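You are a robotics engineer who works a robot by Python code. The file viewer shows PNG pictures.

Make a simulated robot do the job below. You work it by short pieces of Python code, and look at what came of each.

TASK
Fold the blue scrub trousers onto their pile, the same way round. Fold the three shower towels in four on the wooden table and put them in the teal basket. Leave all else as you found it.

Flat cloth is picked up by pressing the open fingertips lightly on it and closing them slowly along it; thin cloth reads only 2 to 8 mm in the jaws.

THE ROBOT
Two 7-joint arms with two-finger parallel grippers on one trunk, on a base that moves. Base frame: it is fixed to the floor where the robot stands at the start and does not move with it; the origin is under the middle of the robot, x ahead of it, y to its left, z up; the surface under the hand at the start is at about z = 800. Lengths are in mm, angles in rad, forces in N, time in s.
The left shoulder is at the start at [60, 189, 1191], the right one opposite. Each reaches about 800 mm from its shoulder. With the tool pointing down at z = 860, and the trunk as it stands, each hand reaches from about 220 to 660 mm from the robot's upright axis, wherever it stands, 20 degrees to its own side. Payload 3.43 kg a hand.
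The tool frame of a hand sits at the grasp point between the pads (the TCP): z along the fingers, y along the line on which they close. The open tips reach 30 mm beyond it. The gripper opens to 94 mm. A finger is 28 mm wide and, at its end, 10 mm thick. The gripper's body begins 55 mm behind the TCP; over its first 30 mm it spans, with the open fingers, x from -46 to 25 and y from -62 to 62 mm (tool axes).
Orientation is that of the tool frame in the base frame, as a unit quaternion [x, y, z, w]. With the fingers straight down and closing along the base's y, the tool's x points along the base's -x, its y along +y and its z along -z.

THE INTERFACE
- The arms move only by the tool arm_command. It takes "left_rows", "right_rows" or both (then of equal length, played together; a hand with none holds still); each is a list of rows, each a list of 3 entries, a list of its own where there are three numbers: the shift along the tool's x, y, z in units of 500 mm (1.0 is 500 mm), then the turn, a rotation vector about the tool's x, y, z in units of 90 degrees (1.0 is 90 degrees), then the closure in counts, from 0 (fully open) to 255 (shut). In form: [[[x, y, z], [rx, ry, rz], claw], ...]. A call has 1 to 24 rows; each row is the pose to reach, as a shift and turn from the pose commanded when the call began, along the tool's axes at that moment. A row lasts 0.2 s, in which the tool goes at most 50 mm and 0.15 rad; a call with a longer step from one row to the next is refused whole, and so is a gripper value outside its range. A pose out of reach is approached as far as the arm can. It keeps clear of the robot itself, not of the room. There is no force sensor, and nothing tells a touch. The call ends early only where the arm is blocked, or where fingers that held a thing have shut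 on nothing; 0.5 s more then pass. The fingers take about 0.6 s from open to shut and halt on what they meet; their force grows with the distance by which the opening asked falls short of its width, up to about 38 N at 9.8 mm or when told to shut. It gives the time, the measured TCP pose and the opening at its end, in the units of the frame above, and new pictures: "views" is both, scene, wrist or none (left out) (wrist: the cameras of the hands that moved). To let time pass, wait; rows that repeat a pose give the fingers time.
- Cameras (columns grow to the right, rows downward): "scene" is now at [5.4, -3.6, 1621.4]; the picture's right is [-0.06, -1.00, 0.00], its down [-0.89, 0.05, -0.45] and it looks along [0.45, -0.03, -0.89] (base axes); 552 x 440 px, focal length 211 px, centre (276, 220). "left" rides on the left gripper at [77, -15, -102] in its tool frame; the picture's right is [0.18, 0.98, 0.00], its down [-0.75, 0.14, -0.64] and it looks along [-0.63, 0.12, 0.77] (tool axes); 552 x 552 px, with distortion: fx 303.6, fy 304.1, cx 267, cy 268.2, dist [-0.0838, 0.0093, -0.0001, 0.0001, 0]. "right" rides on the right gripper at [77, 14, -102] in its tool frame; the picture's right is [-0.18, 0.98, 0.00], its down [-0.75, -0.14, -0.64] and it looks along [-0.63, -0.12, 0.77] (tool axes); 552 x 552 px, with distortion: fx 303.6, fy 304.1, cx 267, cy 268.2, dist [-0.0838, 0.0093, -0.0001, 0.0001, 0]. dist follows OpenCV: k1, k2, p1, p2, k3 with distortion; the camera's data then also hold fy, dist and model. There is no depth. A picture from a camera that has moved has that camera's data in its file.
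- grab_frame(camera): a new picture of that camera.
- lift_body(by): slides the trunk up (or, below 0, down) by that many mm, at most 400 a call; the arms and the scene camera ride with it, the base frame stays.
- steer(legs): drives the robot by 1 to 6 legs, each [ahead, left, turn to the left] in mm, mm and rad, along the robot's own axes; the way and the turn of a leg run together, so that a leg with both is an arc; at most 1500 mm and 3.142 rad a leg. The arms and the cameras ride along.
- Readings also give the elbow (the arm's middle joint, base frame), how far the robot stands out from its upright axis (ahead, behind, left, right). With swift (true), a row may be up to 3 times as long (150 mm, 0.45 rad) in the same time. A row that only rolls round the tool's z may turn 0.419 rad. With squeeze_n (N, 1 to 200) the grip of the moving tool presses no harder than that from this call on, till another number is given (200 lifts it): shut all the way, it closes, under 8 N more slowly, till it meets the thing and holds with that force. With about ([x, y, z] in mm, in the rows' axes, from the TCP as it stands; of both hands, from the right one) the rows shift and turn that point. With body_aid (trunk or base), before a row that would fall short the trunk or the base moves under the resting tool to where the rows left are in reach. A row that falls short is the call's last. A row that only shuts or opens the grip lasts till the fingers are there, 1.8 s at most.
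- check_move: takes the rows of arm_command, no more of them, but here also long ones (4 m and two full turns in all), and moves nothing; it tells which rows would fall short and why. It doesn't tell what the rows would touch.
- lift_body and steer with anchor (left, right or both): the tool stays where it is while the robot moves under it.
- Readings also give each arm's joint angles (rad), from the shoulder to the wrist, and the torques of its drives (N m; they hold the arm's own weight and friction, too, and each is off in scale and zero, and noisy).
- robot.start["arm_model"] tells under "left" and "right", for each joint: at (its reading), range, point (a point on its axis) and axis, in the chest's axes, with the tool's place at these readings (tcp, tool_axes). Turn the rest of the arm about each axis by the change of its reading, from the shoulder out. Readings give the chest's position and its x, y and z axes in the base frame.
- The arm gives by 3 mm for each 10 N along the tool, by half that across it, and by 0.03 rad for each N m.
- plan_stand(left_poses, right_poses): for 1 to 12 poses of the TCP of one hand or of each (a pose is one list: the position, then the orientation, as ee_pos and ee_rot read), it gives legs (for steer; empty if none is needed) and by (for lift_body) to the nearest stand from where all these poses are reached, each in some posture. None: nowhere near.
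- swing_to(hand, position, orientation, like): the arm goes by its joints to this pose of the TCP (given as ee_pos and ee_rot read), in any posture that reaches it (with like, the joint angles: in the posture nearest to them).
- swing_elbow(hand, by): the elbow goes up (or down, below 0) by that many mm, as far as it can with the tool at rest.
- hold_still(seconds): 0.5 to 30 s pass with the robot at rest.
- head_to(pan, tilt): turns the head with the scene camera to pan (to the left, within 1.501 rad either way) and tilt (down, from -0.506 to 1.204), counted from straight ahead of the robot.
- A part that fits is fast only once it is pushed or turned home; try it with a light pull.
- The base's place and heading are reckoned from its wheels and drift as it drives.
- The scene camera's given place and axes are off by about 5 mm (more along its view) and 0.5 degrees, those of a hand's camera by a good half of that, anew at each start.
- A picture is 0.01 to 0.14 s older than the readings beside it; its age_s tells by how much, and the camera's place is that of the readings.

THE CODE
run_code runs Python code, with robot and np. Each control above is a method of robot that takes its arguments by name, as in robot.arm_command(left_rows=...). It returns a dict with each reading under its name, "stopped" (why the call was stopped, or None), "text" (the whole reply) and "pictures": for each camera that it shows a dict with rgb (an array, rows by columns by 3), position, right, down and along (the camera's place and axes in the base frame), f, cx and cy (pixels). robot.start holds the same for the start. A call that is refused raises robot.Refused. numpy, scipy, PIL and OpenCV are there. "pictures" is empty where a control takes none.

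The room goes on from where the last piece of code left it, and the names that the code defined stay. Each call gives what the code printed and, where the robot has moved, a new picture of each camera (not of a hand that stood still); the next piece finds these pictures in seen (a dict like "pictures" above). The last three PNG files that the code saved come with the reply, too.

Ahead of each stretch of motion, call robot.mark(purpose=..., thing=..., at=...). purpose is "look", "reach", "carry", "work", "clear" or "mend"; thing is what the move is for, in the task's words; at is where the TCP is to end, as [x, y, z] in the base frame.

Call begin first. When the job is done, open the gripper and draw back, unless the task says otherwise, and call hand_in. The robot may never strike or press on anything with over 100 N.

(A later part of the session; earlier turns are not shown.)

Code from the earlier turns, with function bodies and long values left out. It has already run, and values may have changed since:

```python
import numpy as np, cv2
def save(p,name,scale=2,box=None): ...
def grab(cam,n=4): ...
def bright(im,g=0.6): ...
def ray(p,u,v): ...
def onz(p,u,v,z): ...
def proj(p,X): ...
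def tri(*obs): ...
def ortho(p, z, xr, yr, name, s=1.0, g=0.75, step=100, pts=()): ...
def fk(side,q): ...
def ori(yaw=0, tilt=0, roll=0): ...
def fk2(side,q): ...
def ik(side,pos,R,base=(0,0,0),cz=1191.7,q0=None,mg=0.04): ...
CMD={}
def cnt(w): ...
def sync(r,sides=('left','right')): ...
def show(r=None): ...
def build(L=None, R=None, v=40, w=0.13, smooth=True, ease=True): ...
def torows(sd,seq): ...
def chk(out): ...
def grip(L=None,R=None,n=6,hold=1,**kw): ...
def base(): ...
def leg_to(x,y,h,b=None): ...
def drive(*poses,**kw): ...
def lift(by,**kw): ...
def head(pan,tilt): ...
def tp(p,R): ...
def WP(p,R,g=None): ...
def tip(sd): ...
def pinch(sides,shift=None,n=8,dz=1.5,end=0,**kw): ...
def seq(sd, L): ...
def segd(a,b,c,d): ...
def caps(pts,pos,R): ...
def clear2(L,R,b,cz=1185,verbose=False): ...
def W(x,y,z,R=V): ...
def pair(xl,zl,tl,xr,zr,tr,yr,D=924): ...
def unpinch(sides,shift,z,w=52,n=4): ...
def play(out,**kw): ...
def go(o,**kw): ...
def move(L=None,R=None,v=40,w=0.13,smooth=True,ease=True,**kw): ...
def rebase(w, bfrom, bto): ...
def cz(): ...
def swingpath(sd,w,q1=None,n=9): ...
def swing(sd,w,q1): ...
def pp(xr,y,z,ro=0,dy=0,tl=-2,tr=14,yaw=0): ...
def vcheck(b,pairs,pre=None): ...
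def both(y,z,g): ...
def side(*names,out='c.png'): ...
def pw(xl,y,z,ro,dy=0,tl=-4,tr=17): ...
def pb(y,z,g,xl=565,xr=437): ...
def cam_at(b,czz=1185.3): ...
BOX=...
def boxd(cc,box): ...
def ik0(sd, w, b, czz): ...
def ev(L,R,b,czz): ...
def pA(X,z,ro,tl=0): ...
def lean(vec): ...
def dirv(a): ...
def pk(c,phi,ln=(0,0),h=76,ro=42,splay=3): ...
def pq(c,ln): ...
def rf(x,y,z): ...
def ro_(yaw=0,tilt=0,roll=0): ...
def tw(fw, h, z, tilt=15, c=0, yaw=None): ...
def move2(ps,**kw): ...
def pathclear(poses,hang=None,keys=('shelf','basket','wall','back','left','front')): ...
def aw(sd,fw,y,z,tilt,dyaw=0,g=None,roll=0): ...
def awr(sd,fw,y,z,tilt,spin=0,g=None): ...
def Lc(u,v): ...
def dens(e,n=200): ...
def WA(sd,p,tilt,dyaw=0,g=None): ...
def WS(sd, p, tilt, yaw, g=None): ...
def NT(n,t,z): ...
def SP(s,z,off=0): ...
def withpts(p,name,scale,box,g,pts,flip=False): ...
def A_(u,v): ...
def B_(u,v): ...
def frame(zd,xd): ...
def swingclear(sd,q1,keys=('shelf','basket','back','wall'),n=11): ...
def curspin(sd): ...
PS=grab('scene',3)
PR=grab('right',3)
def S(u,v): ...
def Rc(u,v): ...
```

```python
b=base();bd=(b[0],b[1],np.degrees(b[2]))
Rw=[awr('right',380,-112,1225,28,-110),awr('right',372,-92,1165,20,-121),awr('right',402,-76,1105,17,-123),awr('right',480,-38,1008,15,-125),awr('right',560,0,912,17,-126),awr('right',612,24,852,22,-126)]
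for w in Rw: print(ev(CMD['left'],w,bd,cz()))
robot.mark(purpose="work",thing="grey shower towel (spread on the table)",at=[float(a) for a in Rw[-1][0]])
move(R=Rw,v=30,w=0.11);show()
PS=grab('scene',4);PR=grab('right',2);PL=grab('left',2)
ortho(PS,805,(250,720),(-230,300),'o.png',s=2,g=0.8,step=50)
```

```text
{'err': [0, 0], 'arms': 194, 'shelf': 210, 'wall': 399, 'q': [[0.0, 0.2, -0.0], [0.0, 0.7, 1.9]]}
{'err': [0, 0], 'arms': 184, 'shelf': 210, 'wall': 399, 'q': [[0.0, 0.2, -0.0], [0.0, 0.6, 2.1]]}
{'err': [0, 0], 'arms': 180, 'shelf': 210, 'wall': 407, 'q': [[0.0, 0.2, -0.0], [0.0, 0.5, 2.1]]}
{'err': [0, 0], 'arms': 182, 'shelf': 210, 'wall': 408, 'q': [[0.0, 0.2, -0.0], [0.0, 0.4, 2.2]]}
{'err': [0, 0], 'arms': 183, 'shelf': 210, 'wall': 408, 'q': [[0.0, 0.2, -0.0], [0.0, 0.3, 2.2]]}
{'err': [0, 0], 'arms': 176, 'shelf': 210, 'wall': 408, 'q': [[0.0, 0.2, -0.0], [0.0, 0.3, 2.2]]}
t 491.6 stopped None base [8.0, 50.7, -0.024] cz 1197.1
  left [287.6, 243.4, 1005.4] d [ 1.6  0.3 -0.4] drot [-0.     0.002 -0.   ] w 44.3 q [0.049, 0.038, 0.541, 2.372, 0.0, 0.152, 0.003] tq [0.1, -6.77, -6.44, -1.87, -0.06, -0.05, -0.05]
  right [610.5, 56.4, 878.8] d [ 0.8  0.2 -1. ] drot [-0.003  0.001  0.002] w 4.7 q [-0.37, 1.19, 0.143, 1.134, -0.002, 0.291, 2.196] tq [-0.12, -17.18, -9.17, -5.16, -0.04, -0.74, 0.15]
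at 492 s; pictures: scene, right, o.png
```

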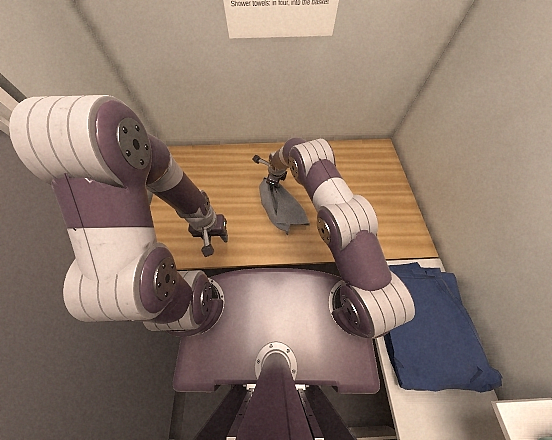

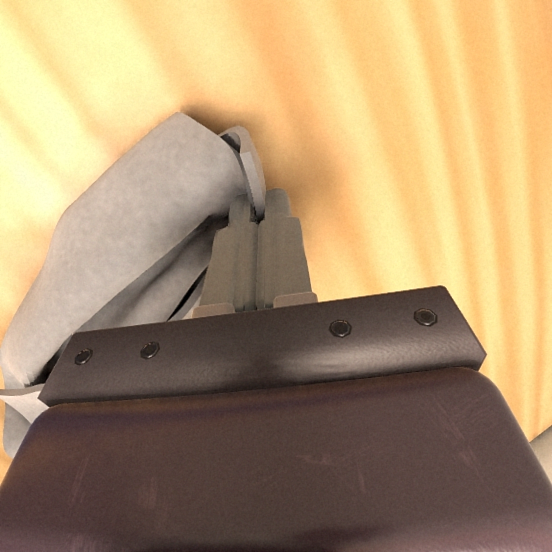

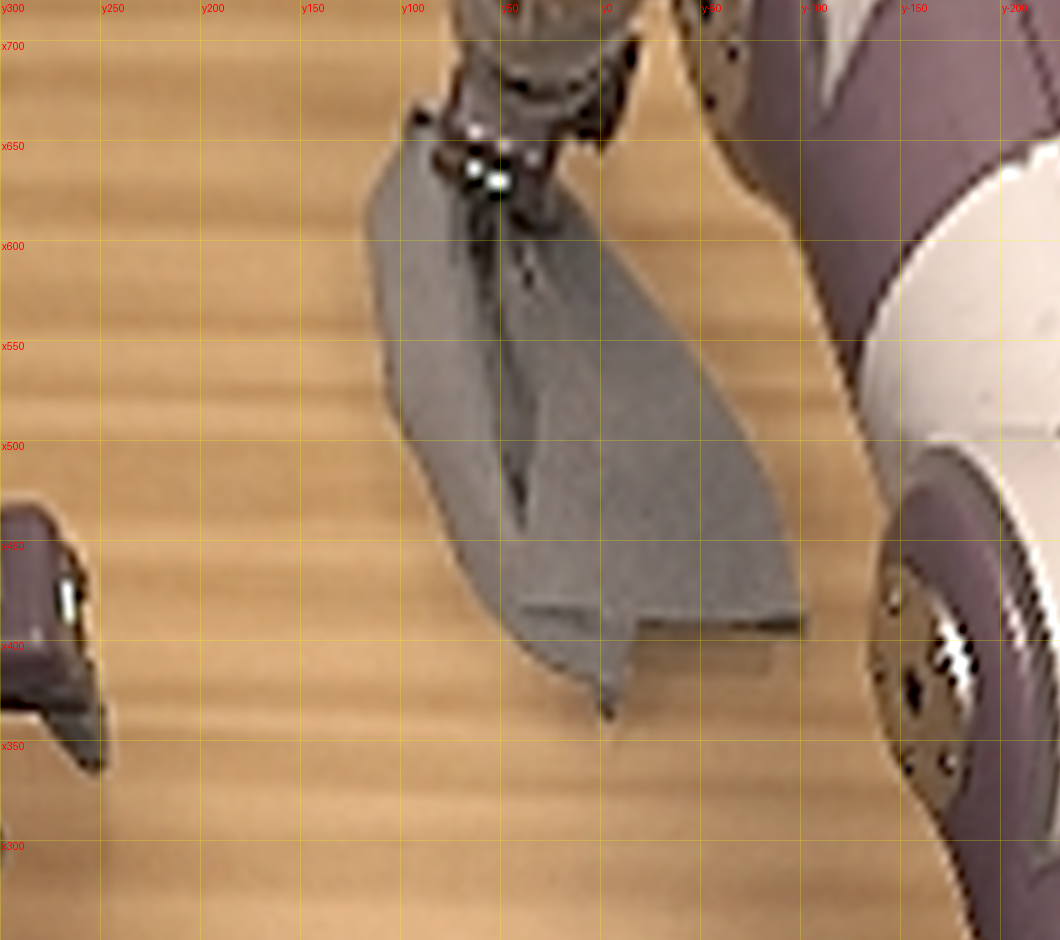

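```python
PS=grab('scene',12);PR=grab('right',6)
save(bright(PS['rgb'],0.9),'t1.png',13,(250,172,318,240));save(bright(PR['rgb'],1.0),'t2.png',2.4,(0,90,290,460));side('t1.png','t2.png',out='a.png')
ortho(PR,806,(330,700),(-60,200),'o.png',s=2.6,g=1.0,step=50)
```

```text
at 492 s; pictures: a.png, o.png
```

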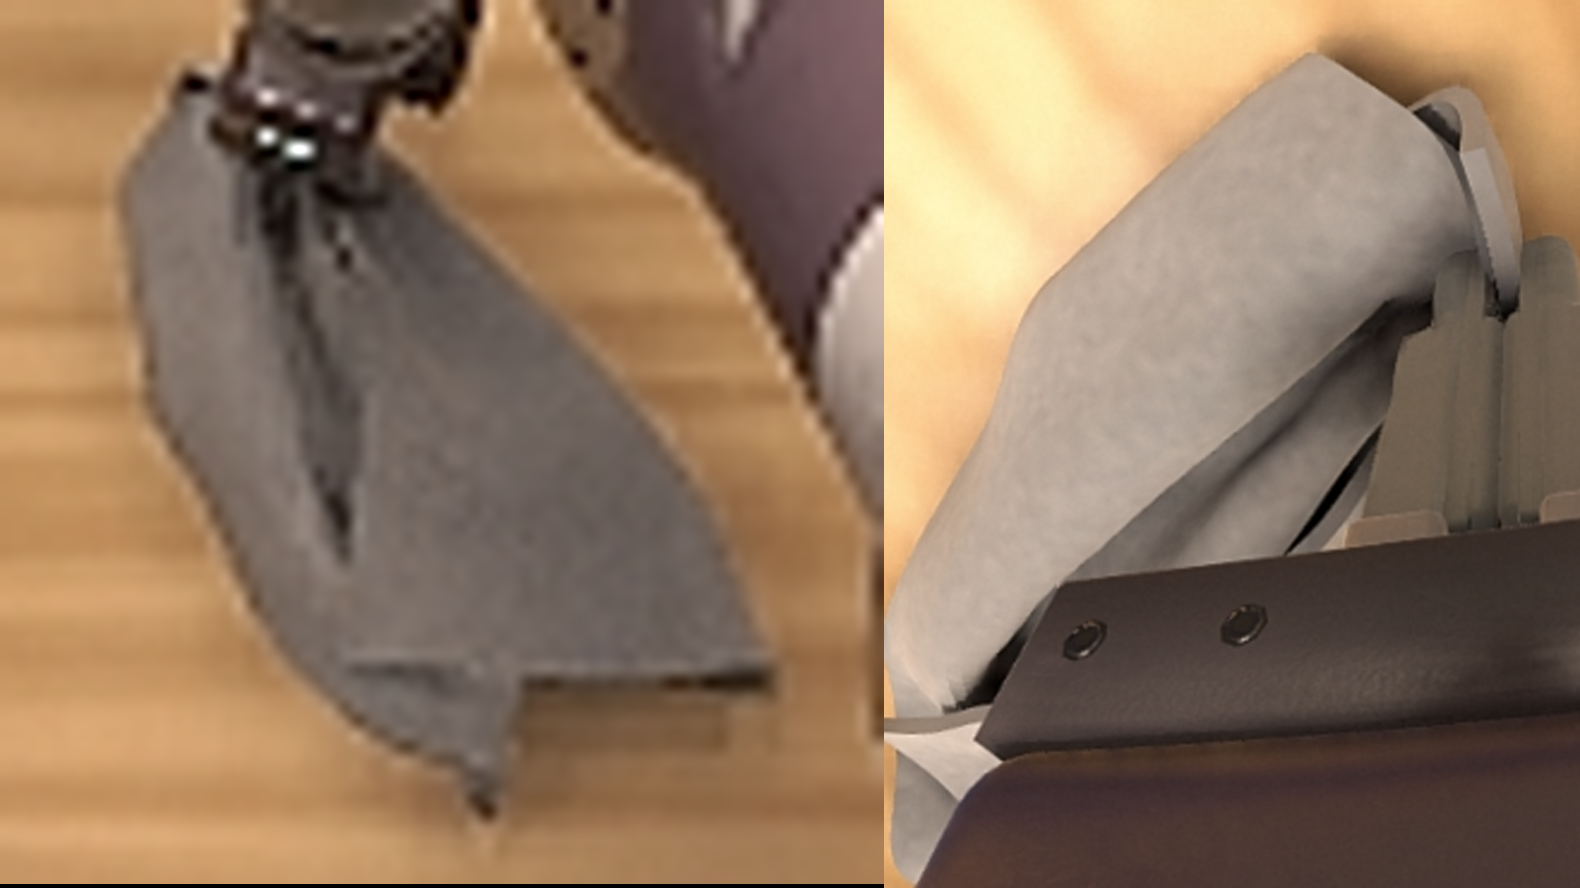

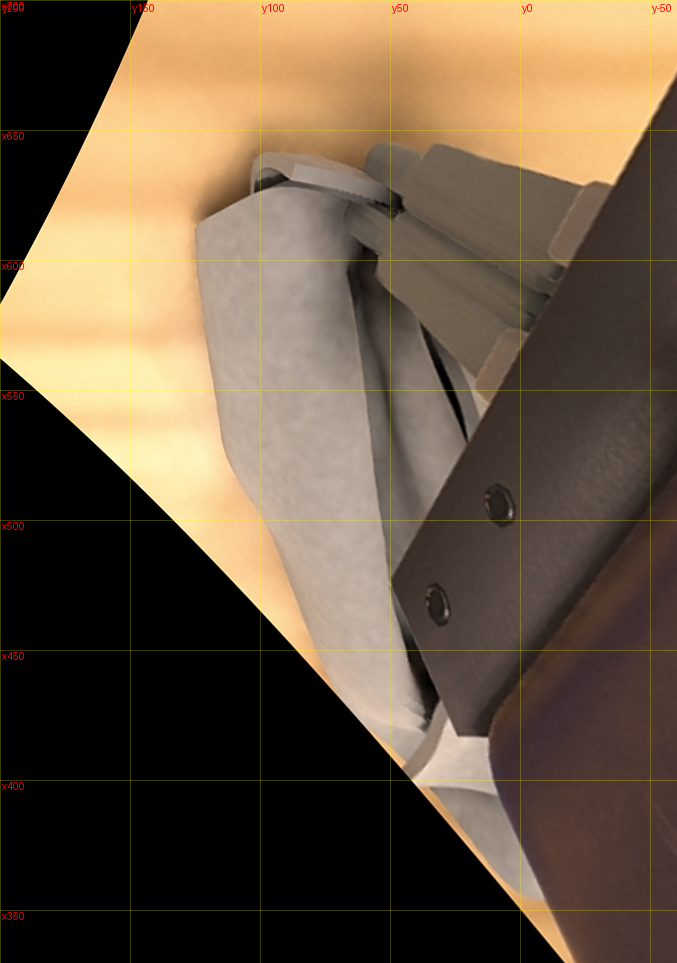

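```python
robot.mark(purpose="clear",thing="grey shower towel",at=[430.,-190.,970.])
o={'right':[awr('right',616,26,838,22,-126,0),awr('right',618,27,834,22,-126,22),awr('right',622,29,836,22,-126,42),awr('right',624,28,858,22,-126,42),awr('right',618,15,890,21,-124,42)]}
go(o)
w=aw('right',400,-250,950,10,g=42);q1,e,_=ik0('right',w,base(),cz());swingpath('right',w,q1);print(q1.round(2))
swing('right',w,q1)
robot.mark(purpose="reach",thing="grey shower towel",at=[420.,45.,850.])
Lw=[aw('left',335,130,965,3,g=42),aw('left',400,25,925,6,8,g=40)]
for l in Lw: print(ev(l,CMD['right'],bd,cz()))
move(L=Lw,v=38);show()
PS=grab('scene',4);PL=grab('left',8);PR=grab('right',4)
save(bright(PL['rgb'][::-1,::-1],0.9),'a.png',3,(170,270,552,552))
```

```text
[628.  53. 890.]    [616.   9. 899.]    [599. -33. 908.]    [576. -73. 917.]    [ 549. -109.  925.]    [ 517. -141.  932.]    [ 482. -169.  939.]    [ 443. -191.  945.]    [ 402. -209.  950.]
[ 0.18  0.3   0.55  1.98 -0.    0.14  0.  ]
{'err': [0, 0], 'arms': 233, 'shelf': 210, 'wall': 344, 'q': [[0.0, 0.2, -0.0], [-0.0, 0.1, 0.0]]}
{'err': [0, 0], 'arms': 139, 'shelf': 210, 'wall': 344, 'q': [[-0.1, 0.3, 0.2], [-0.0, 0.1, 0.0]]}
t 497.2 stopped None base [8.0, 50.7, -0.024] cz 1194.1
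  left [407.3, 66.9, 954.6] d [ 1.8 -0.2 -0.2] drot [0.004 0.005 0.   ] w 41.2 q [-0.457, 0.52, 0.41, 1.847, -0.073, 0.267, 0.223] tq [0.02, -11.98, -8.23, -2.82, -0.05, -0.2, -0.1]
  right [397.5, -208.0, 979.4] d [ 1.  -0.5 -0.2] drot [ 0.001  0.004 -0.002] w 41.9 q [0.176, 0.337, 0.471, 2.019, 0.005, 0.14, -0.007] tq [0.5, -8.94, -6.67, -3.55, 0.08, -0.27, 0.03]
at 497 s; pictures: scene, right, left, a.png
```

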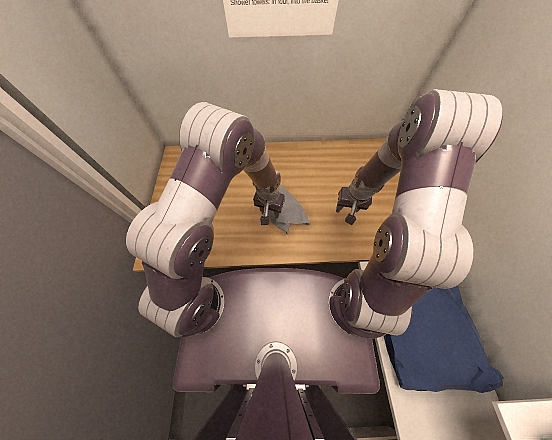

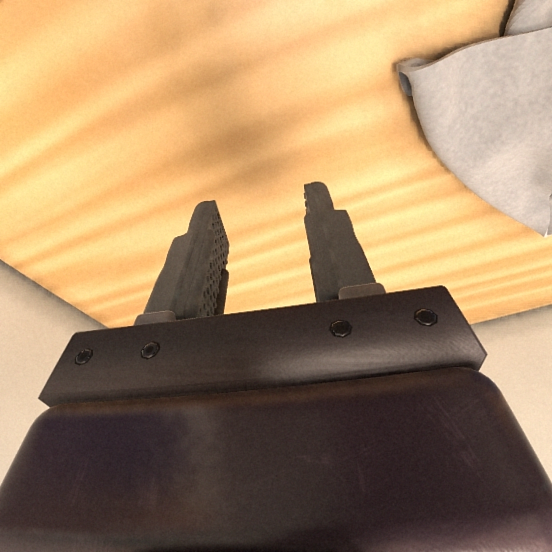

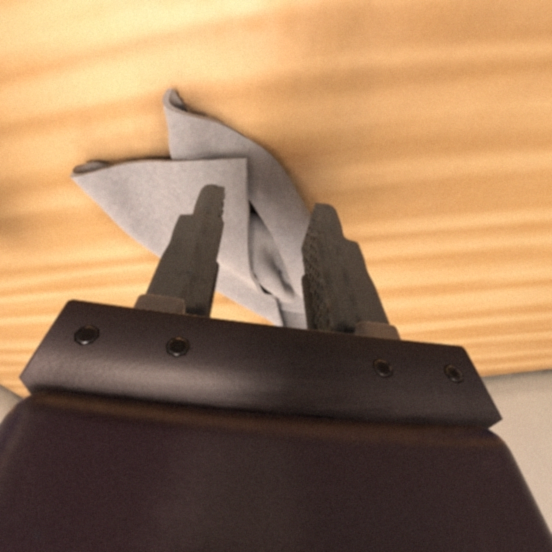

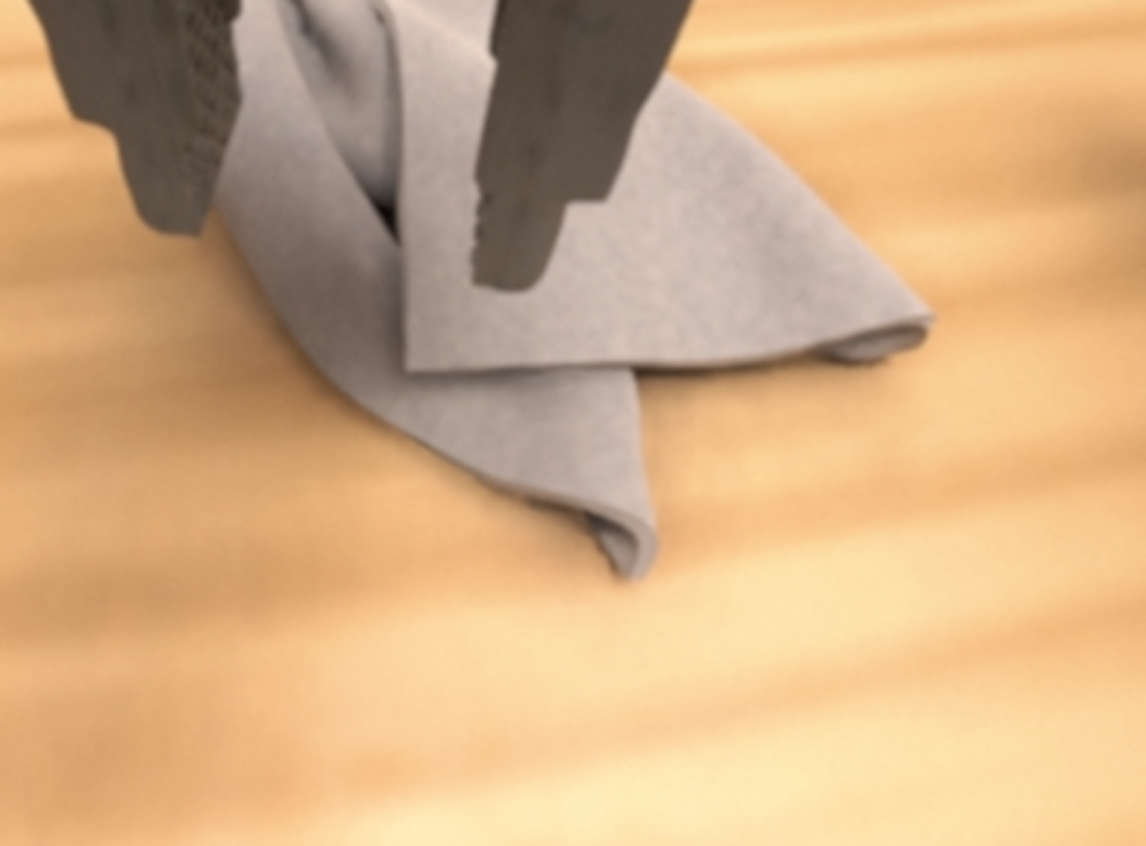

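```python
def La(u,v): return (PL,551-(170+(u+0.5)/3-0.5),551-(270+(v+0.5)/3-0.5))
print('apex right',tri(La(932,318),(PR,394,63.5)))
print('cross',tri(La(634,367),(PR,504,36.5)))
for z in(805,815,825,835,845): print(z,onz(*La(408,372),z).round(0),onz(*La(634,367),z).round(0),onz(*La(400,100),z).round(0))
pts=[onz(*La(408,372),z) for z in(805,815,825,835,845)]
withpts(PR,'t1.png',5,(380,0,552,160),1.0,pts,True);withpts(PS,'t2.png',14,(262,185,318,242),0.9,pts);side('t1.png','t2.png',out='a.png')
```

```text
apex right (array([ 410.7, -104.5,  820. ]), [4.7, 4.7])
cross (array([419.5, -19.2, 810.1]), [1.1, 1.1])
805 [431.  42. 805.] [423. -21. 805.] [532.  25. 805.]
815 [427.  44. 815.] [419. -17. 815.] [523.  27. 815.]
825 [422.  45. 825.] [414. -13. 825.] [514.  30. 825.]
835 [418.  47. 835.] [410.  -9. 835.] [506.  32. 835.]
845 [413.  48. 845.] [406.  -5. 845.] [497.  34. 845.]
at 497 s; pictures: a.png
```

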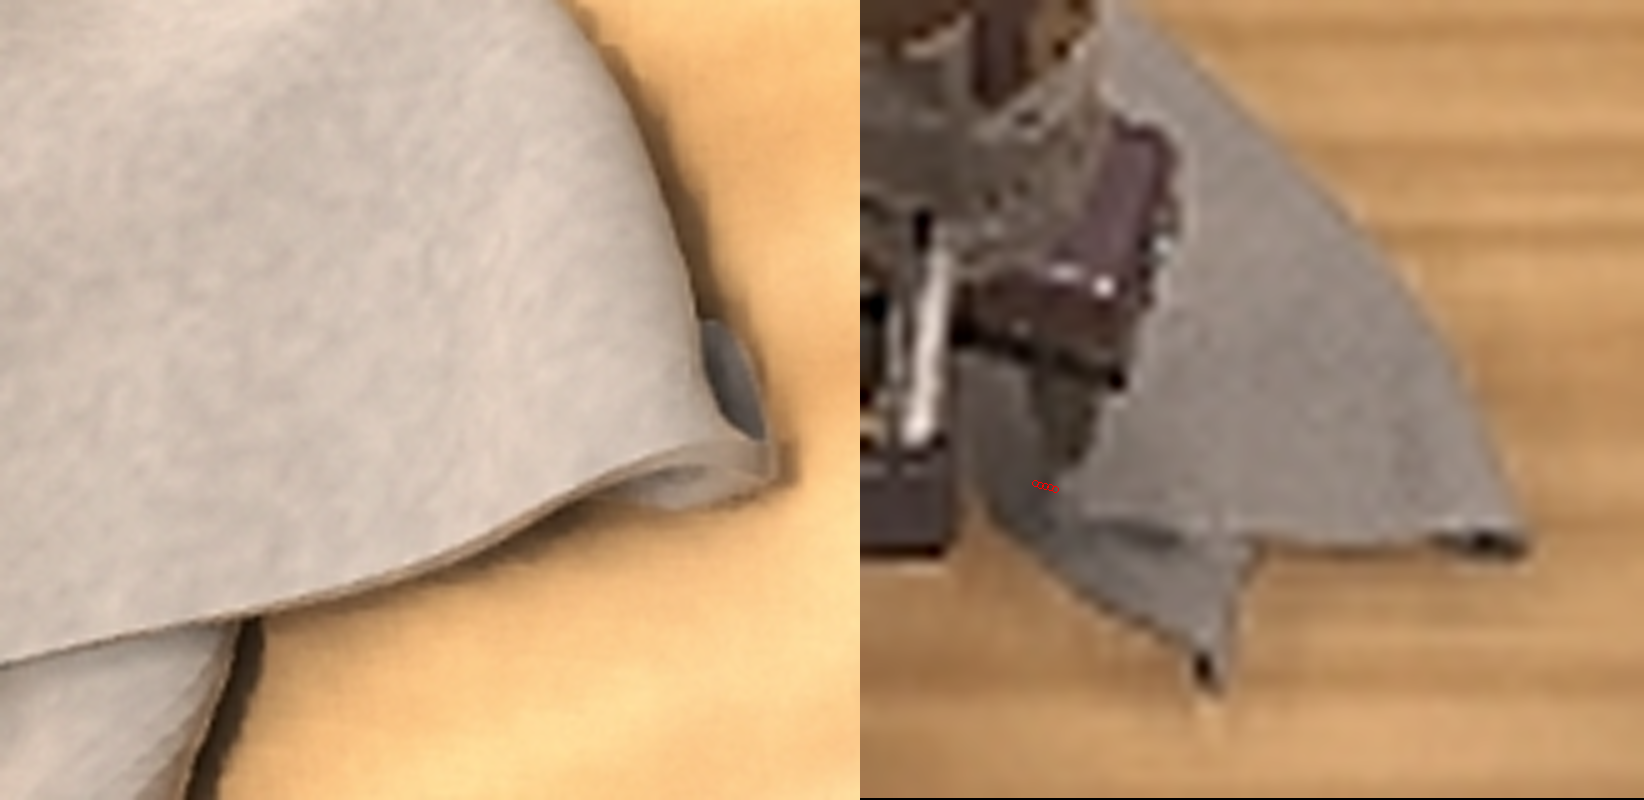

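```python
RL=ori(-6,12)
robot.mark(purpose="reach",thing="grey shower towel",at=[float(a) for a in WP((440,14,811),RL)[0]])
move(L=[WP((432,22,865),ori(-10,10),38),WP((440,14,828),RL,38),WP((440,14,813),RL,38)],v=22);show()
PL=grab('left',3);save(bright(PL['rgb'][::-1,::-1],0.9),'a.png',3,(150,250,450,480))
```

```text
t 499.0 stopped None base [8.0, 50.7, -0.024] cz 1194.2
  left [435.3, 14.5, 843.2] d [ 1.5 -0.2  0.9] drot [-0.001  0.001  0.002] w 38.2 q [-0.572, 0.757, 0.723, 1.342, -0.637, 0.166, 1.119] tq [-0.13, -12.88, -6.88, -1.79, -0.19, -0.12, -0.05]
  right [397.3, -208.0, 979.4] d [ 0.8 -0.5 -0.2] drot [ 0.003  0.004 -0.002] w 41.9 q [0.176, 0.339, 0.473, 2.019, 0.007, 0.14, -0.009] tq [0.44, -8.87, -6.63, -3.39, 0.02, -0.32, 0.06]
at 499 s; pictures: scene, left, a.png
```

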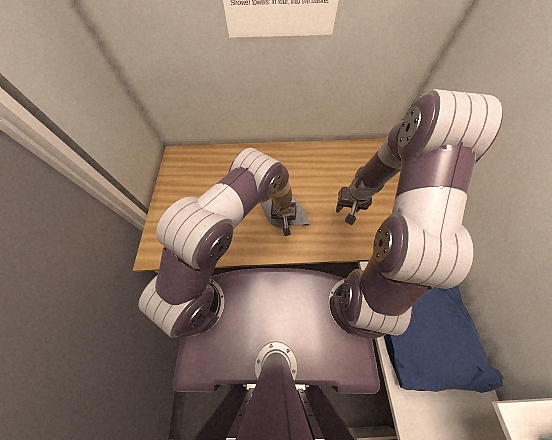

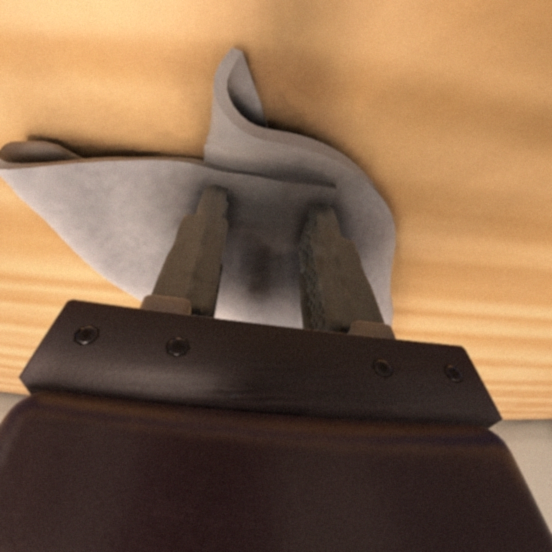

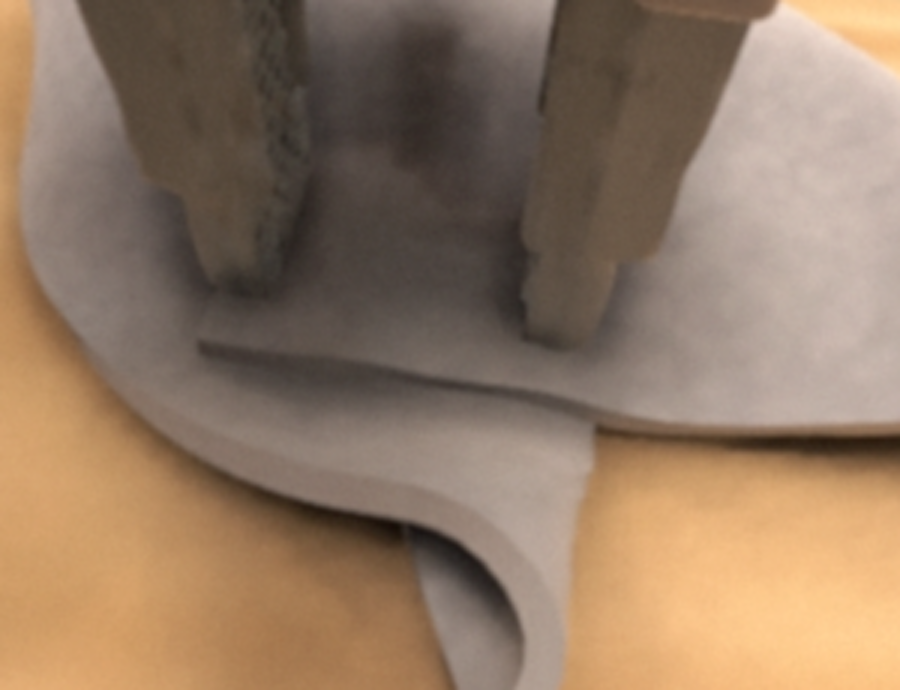

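```python
pinch(['left'],{'left':(0,-5,0)},n=6,dz=-0.5);show()
robot.mark(purpose="work",thing="grey shower towel (spread)",at=[425.,30.,920.])
move(L=[WP((438,12,840),ori(-10,11),0),WP((432,25,890),ori(-18,9),0)],v=28);show()
PL=grab('left',3);save(bright(PL['rgb'][::-1,::-1],0.9),'a.png',3,(130,250,470,552))
```

```text
t 510.9 stopped None base [8.0, 50.7, -0.024] cz 1194.1
  left [435.2, 9.5, 843.1] d [ 1.4 -0.2  1.3] drot [ 0.    -0.001  0.006] w 8.3 q [-0.585, 0.764, 0.716, 1.333, -0.628, 0.176, 1.126] tq [-0.76, -13.03, -7.67, -1.95, -0.08, -0.44, -0.04]
  right [397.2, -207.9, 979.5] d [ 0.7 -0.4 -0.1] drot [ 0.003  0.004 -0.002] w 41.9 q [0.176, 0.337, 0.471, 2.019, 0.007, 0.14, -0.009] tq [0.44, -9.28, -6.67, -3.35, -0.01, -0.3, 0.07]
t 512.1 stopped None base [8.0, 50.7, -0.024] cz 1194.0
  left [428.7, 26.8, 918.7] d [ 1.2  0.3 -0.9] drot [0.    0.001 0.004] w 4.3 q [-0.527, 0.691, 0.374, 1.721, -0.185, 0.206, 0.422] tq [0.18, -14.22, -8.97, -2.93, -0.17, -0.12, -0.14]
  right [397.5, -208.2, 979.4] d [ 1.  -0.7 -0.2] drot [ 0.003  0.006 -0.002] w 41.9 q [0.176, 0.337, 0.471, 2.019, 0.007, 0.14, -0.009] tq [0.44, -9.42, -6.66, -3.34, 0.01, -0.33, 0.07]
at 512 s; pictures: scene, left, a.png
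```

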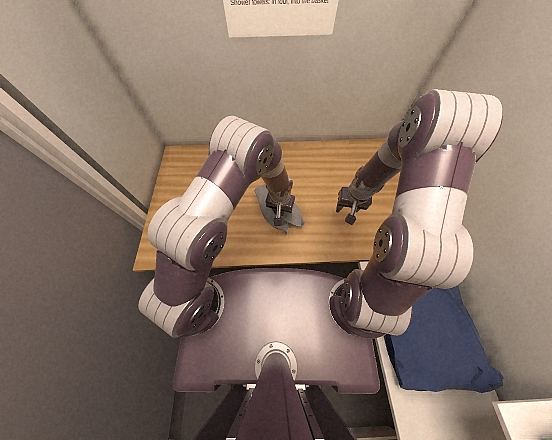

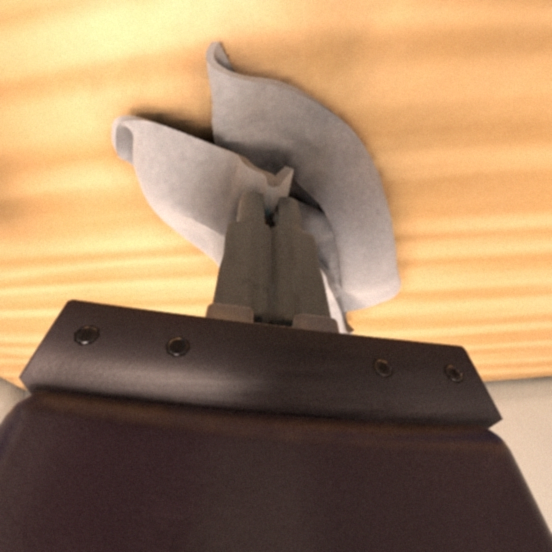

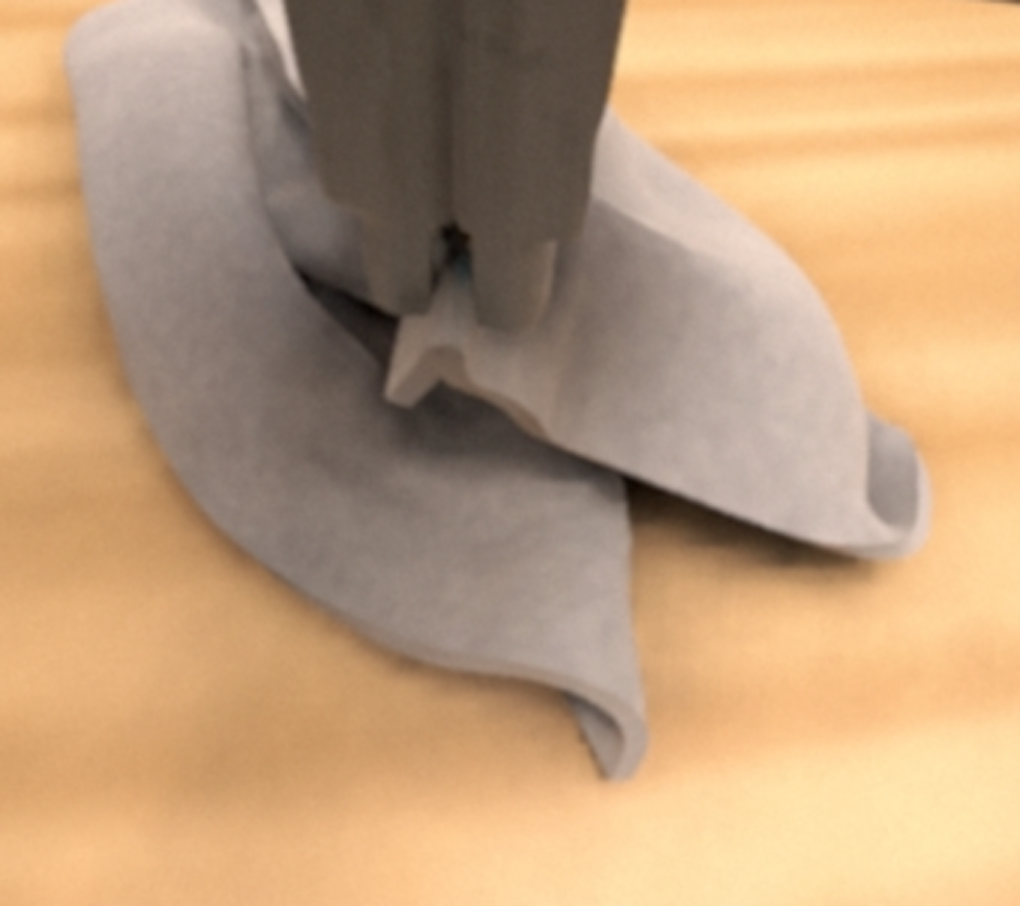

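```python
Lw=[awr('left',440,-25,1000,12,20),awr('left',448,-45,1140,22,35),awr('left',450,-65,1240,33,48),awr('left',450,-75,1310,44,55)]
for l in Lw: print(ev(l,CMD['right'],bd,cz()))
robot.mark(purpose="work",thing="grey shower towel (spread)",at=[float(a) for a in Lw[-1][0]])
move(L=Lw,v=36);show()
PS=grab('scene',2);PS=grab('scene',1);PL=grab('left',1)
save(bright(PS['rgb'],0.8),'t1.png',6,(250,105,360,245));save(bright(PL['rgb'],1.0),'t2.png',2,(140,0,552,420));side('t1.png','t2.png',out='a.png')
```

```text
{'err': [0, 0], 'arms': 103, 'shelf': 210, 'wall': 344, 'q': [[0.0, 0.4, 0.3], [-0.0, 0.1, 0.0]]}
{'err': [0, 0], 'arms': 115, 'shelf': 210, 'wall': 344, 'q': [[0.0, 0.6, 0.6], [-0.0, 0.1, 0.0]]}
{'err': [0, 0], 'arms': 108, 'shelf': 210, 'wall': 344, 'q': [[0.0, 0.6, 0.8], [-0.0, 0.1, 0.0]]}
{'err': [0, 0], 'arms': 96, 'shelf': 210, 'wall': 344, 'q': [[0.0, 0.6, 1.0], [-0.0, 0.1, 0.0]]}
t 515.7 stopped None base [8.0, 50.7, -0.024] cz 1194.1
  left [440.8, -22.6, 1330.4] d [ 1.7  0.4 -1.2] drot [ 0.003  0.004 -0.003] w 4.1 q [-0.586, -0.003, 0.033, 1.785, 0.007, 0.562, 0.948] tq [0.18, -8.52, -8.15, -6.18, -0.05, -0.98, 0.04]
  right [397.3, -208.0, 979.5] d [ 0.8 -0.5 -0.1] drot [ 0.003  0.004 -0.002] w 41.9 q [0.176, 0.337, 0.471, 2.019, 0.007, 0.14, -0.009] tq [0.45, -9.25, -6.7, -3.44, 0.01, -0.3, 0.06]
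at 518 s; pictures: scene, left, a.png
```

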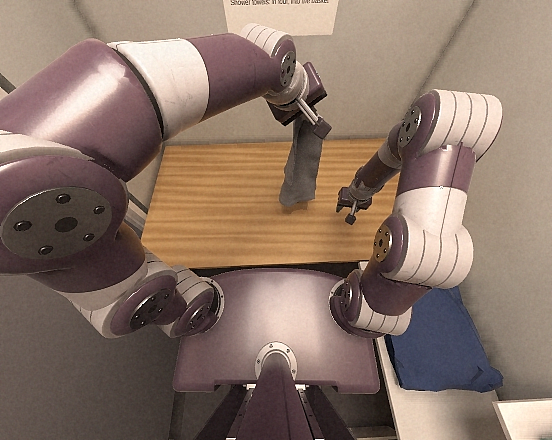

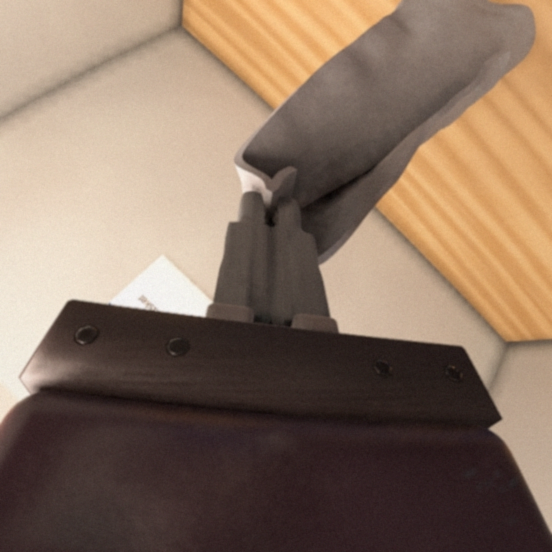

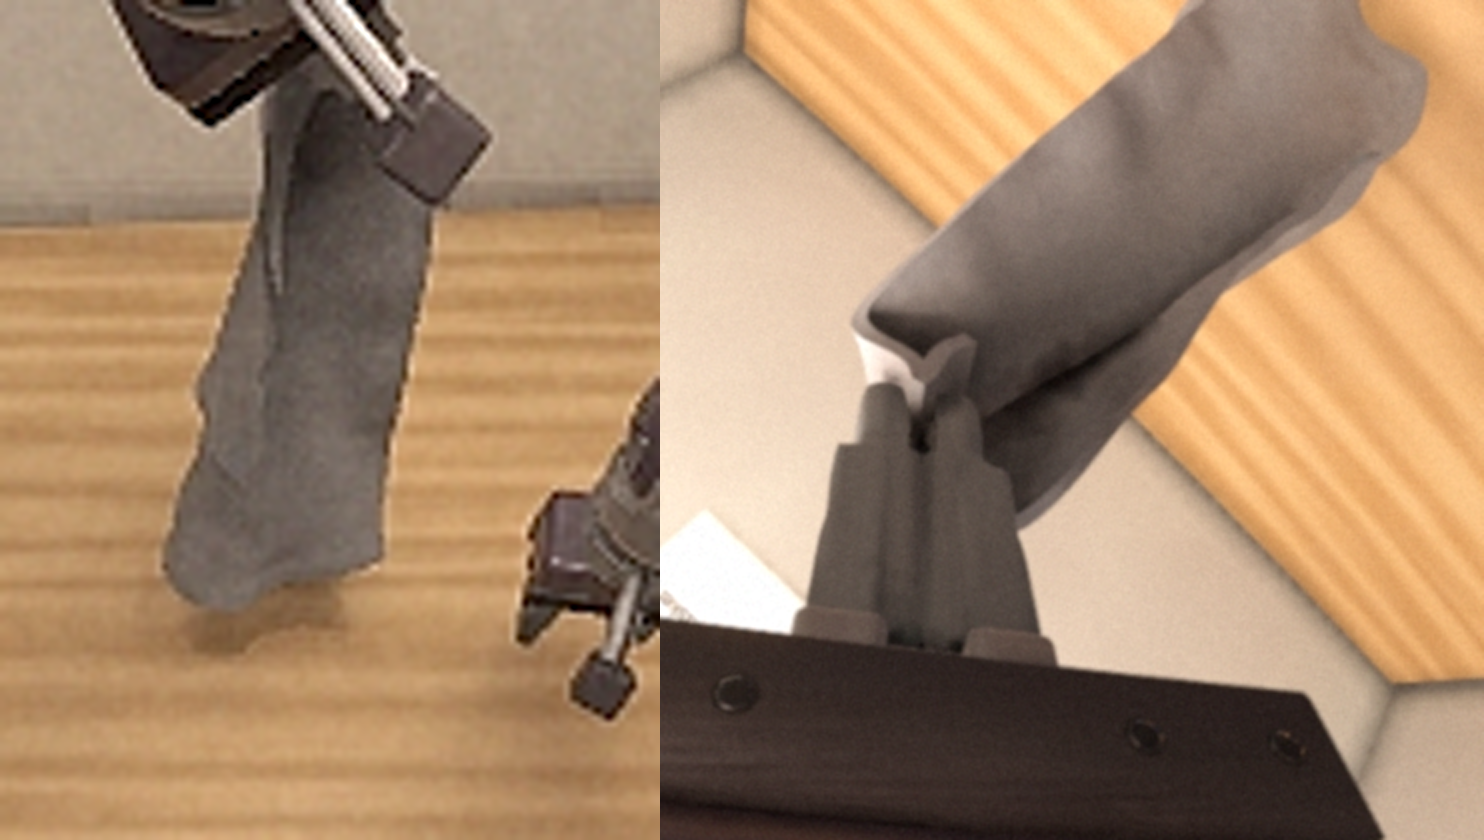

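```python
Lw=[awr('left',460,-80,1302,39,10),awr('left',470,-85,1295,36,-35)]
for l in Lw: print(ev(l,CMD['right'],bd,cz()))
move(L=Lw,v=30,w=0.135);show()
PS=grab('scene',2);PS=grab('scene',1);PL=grab('left',1)
save(bright(PS['rgb'],0.8),'t1.png',6,(250,105,360,245));save(bright(PL['rgb'],1.0),'t2.png',2,(70,0,482,420));side('t1.png','t2.png',out='a.png')
```

```text
{'err': [0, 0], 'arms': 94, 'shelf': 210, 'wall': 344, 'q': [[0.0, 0.7, 0.2], [-0.0, 0.1, 0.0]]}
{'err': [0, 0], 'arms': 99, 'shelf': 210, 'wall': 344, 'q': [[0.0, 0.8, -0.6], [-0.0, 0.1, 0.0]]}
t 525.6 stopped None base [8.0, 50.7, -0.024] cz 1194.1
  left [463.1, -34.5, 1318.2] d [ 1.7  0.9 -1.1] drot [ 0.004 -0.    -0.002] w 4.1 q [-0.583, 0.15, 0.014, 1.599, 0.002, 0.75, -0.618] tq [0.31, -10.72, -9.02, -6.21, -0.19, -0.74, -0.16]
  right [397.4, -208.0, 979.4] d [ 0.9 -0.5 -0.2] drot [ 0.003  0.004 -0.002] w 41.9 q [0.176, 0.337, 0.471, 2.019, 0.007, 0.14, -0.009] tq [0.41, -9.28, -6.69, -3.47, 0.03, -0.29, 0.05]
at 528 s; pictures: scene, left, a.png
```

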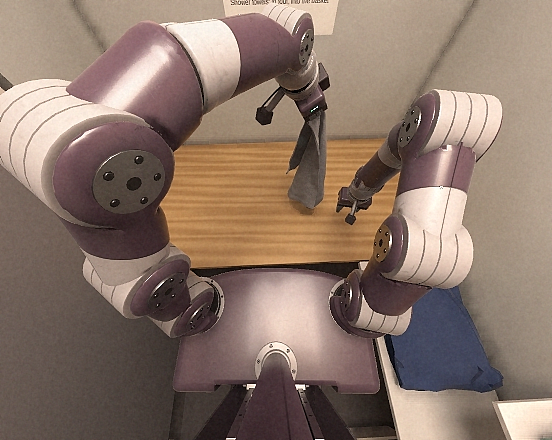

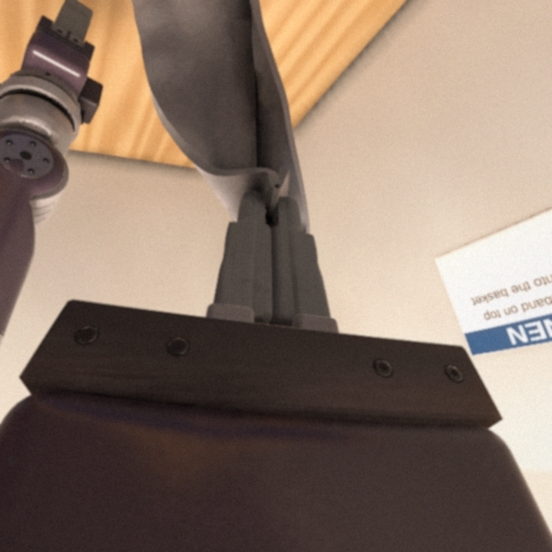

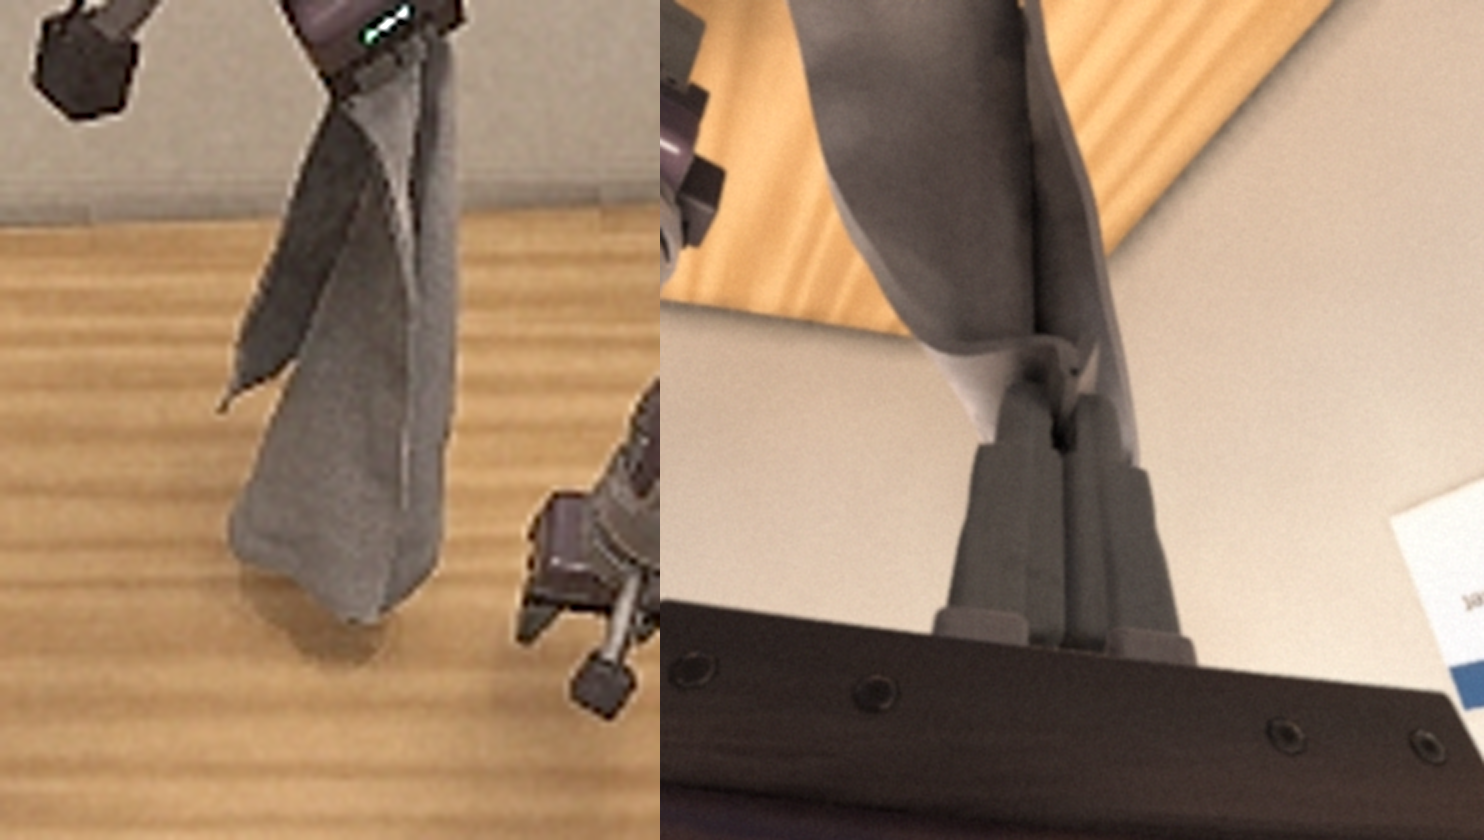

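```python
L2=[awr('left',470,-85,1288,35,-62),awr('left',475,-40,1238,29,-72),awr('left',492,115,1112,18,-88),awr('left',512,262,992,13,-62),awr('left',522,345,925,12,-25)]
for l in L2:
    q,e,pts=ik0('left',l,b,cz());print(ev(l,CMD['right'],bd,cz()),round(boxd(caps(pts,l[0],l[1]),BOX['left'])))
robot.mark(purpose='work',thing='grey shower towel (spread on the table)',at=[float(a) for a in L2[-1][0]])
move(L=L2,v=32,w=0.125);show()
PS=grab('scene',6);PL=grab('left',1);PR=grab('right',3)
ortho(PS,803,(250,750),(-170,500),'o.png',s=1.8,g=0.8,step=50)
```

```text
{'err': [0, 0], 'arms': 111, 'shelf': 210, 'wall': 344, 'q': [[0.0, 0.8, -1.1], [-0.0, 0.1, 0.0]]} 287
{'err': [0, 0], 'arms': 155, 'shelf': 210, 'wall': 344, 'q': [[0.0, 0.7, -1.3], [-0.0, 0.1, 0.0]]} 287
{'err': [0, 0], 'arms': 238, 'shelf': 210, 'wall': 344, 'q': [[0.0, 0.6, -1.5], [-0.0, 0.1, 0.0]]} 287
{'err': [0, 0], 'arms': 238, 'shelf': 210, 'wall': 344, 'q': [[0.0, 0.4, -1.1], [-0.0, 0.1, 0.0]]} 216
{'err': [0, 0], 'arms': 238, 'shelf': 210, 'wall': 344, 'q': [[-0.0, 0.4, -0.4], [-0.0, 0.1, 0.0]]} 149
t 536.5 stopped None base [8.0, 50.7, -0.024] cz 1196.7
  left [533.0, 382.0, 954.3] d [ 0.8  0.8 -0. ] drot [0.003 0.001 0.   ] w 4.1 q [0.328, 0.754, 0.281, 1.531, -0.009, 0.365, -0.426] tq [0.24, -15.78, -9.99, -3.55, -0.02, -0.22, 0.07]
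  right [397.6, -207.5, 979.5] d [ 1.1  0.  -0.1] drot [ 0.001  0.006 -0.002] w 41.9 q [0.176, 0.304, 0.543, 1.974, 0.007, 0.148, -0.007] tq [0.53, -9.07, -6.83, -3.42, 0.0, -0.33, 0.08]
at 537 s; pictures: scene, left, o.png
```

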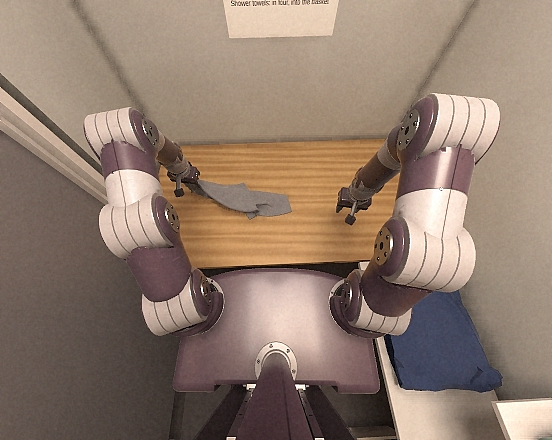

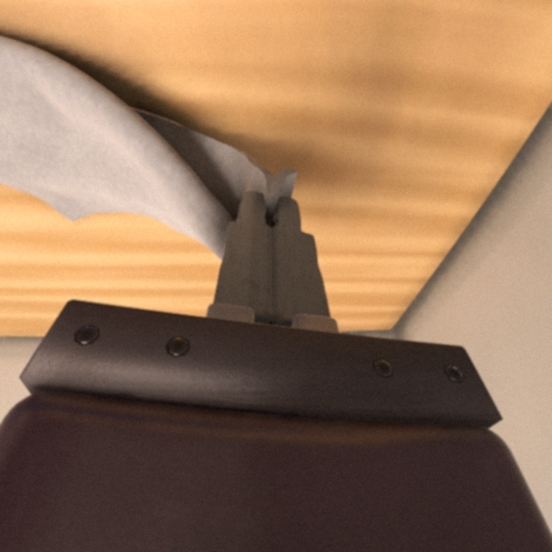

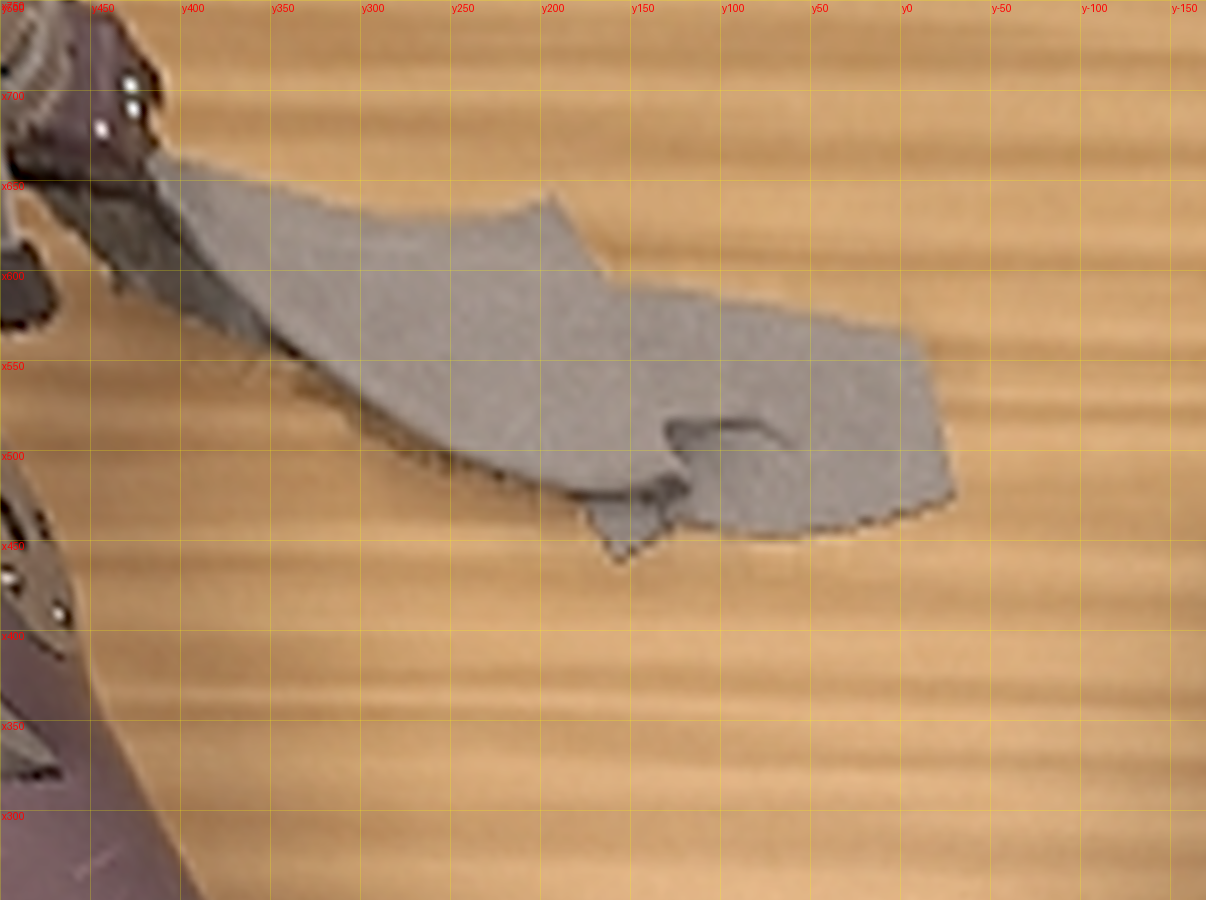

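```python
Rw=[aw('right',425,-110,935,8,g=40),aw('right',455,40,905,8,-12,g=38)]
for w in Rw: print(ev(CMD['left'],w,bd,cz()))
robot.mark(purpose='reach',thing='grey shower towel',at=[455.,150.,835.])
P0=dict(scene=PS,right=PR)
move(R=Rw,v=38,w=0.12);show()
PR=grab('right',6)
save(bright(PR['rgb'][::-1,::-1],1.0),'a.png',2.6,(0,250,480,552))
ortho(PR,806,(380,680),(-60,320),'o.png',s=3,g=1.1,step=50)
```

```text
{'err': [0, 0], 'arms': 236, 'shelf': 210, 'wall': 408, 'q': [[-0.0, 0.4, -0.4], [0.0, 0.2, -0.0]]}
{'err': [0, 0], 'arms': 164, 'shelf': 210, 'wall': 408, 'q': [[-0.0, 0.4, -0.4], [-0.1, 0.4, 0.3]]}
t 539.4 stopped None base [8.0, 50.7, -0.024] cz 1196.7
  left [533.1, 382.4, 953.9] d [ 0.9  1.2 -0.4] drot [ 0.001  0.003 -0.   ] w 4.1 q [0.328, 0.756, 0.281, 1.531, -0.009, 0.365, -0.426] tq [0.18, -15.74, -9.93, -3.6, -0.04, -0.26, 0.09]
  right [460.3, 78.4, 935.2] d [ 0.5 -0.2  0.5] drot [ 0.001  0.004 -0.   ] w 38.9 q [-0.539, 0.702, 0.421, 1.497, -0.073, 0.387, 0.286] tq [0.76, -13.67, -8.01, -4.05, 0.06, -0.32, 0.03]
at 539 s; pictures: scene, right, a.png, o.png
```

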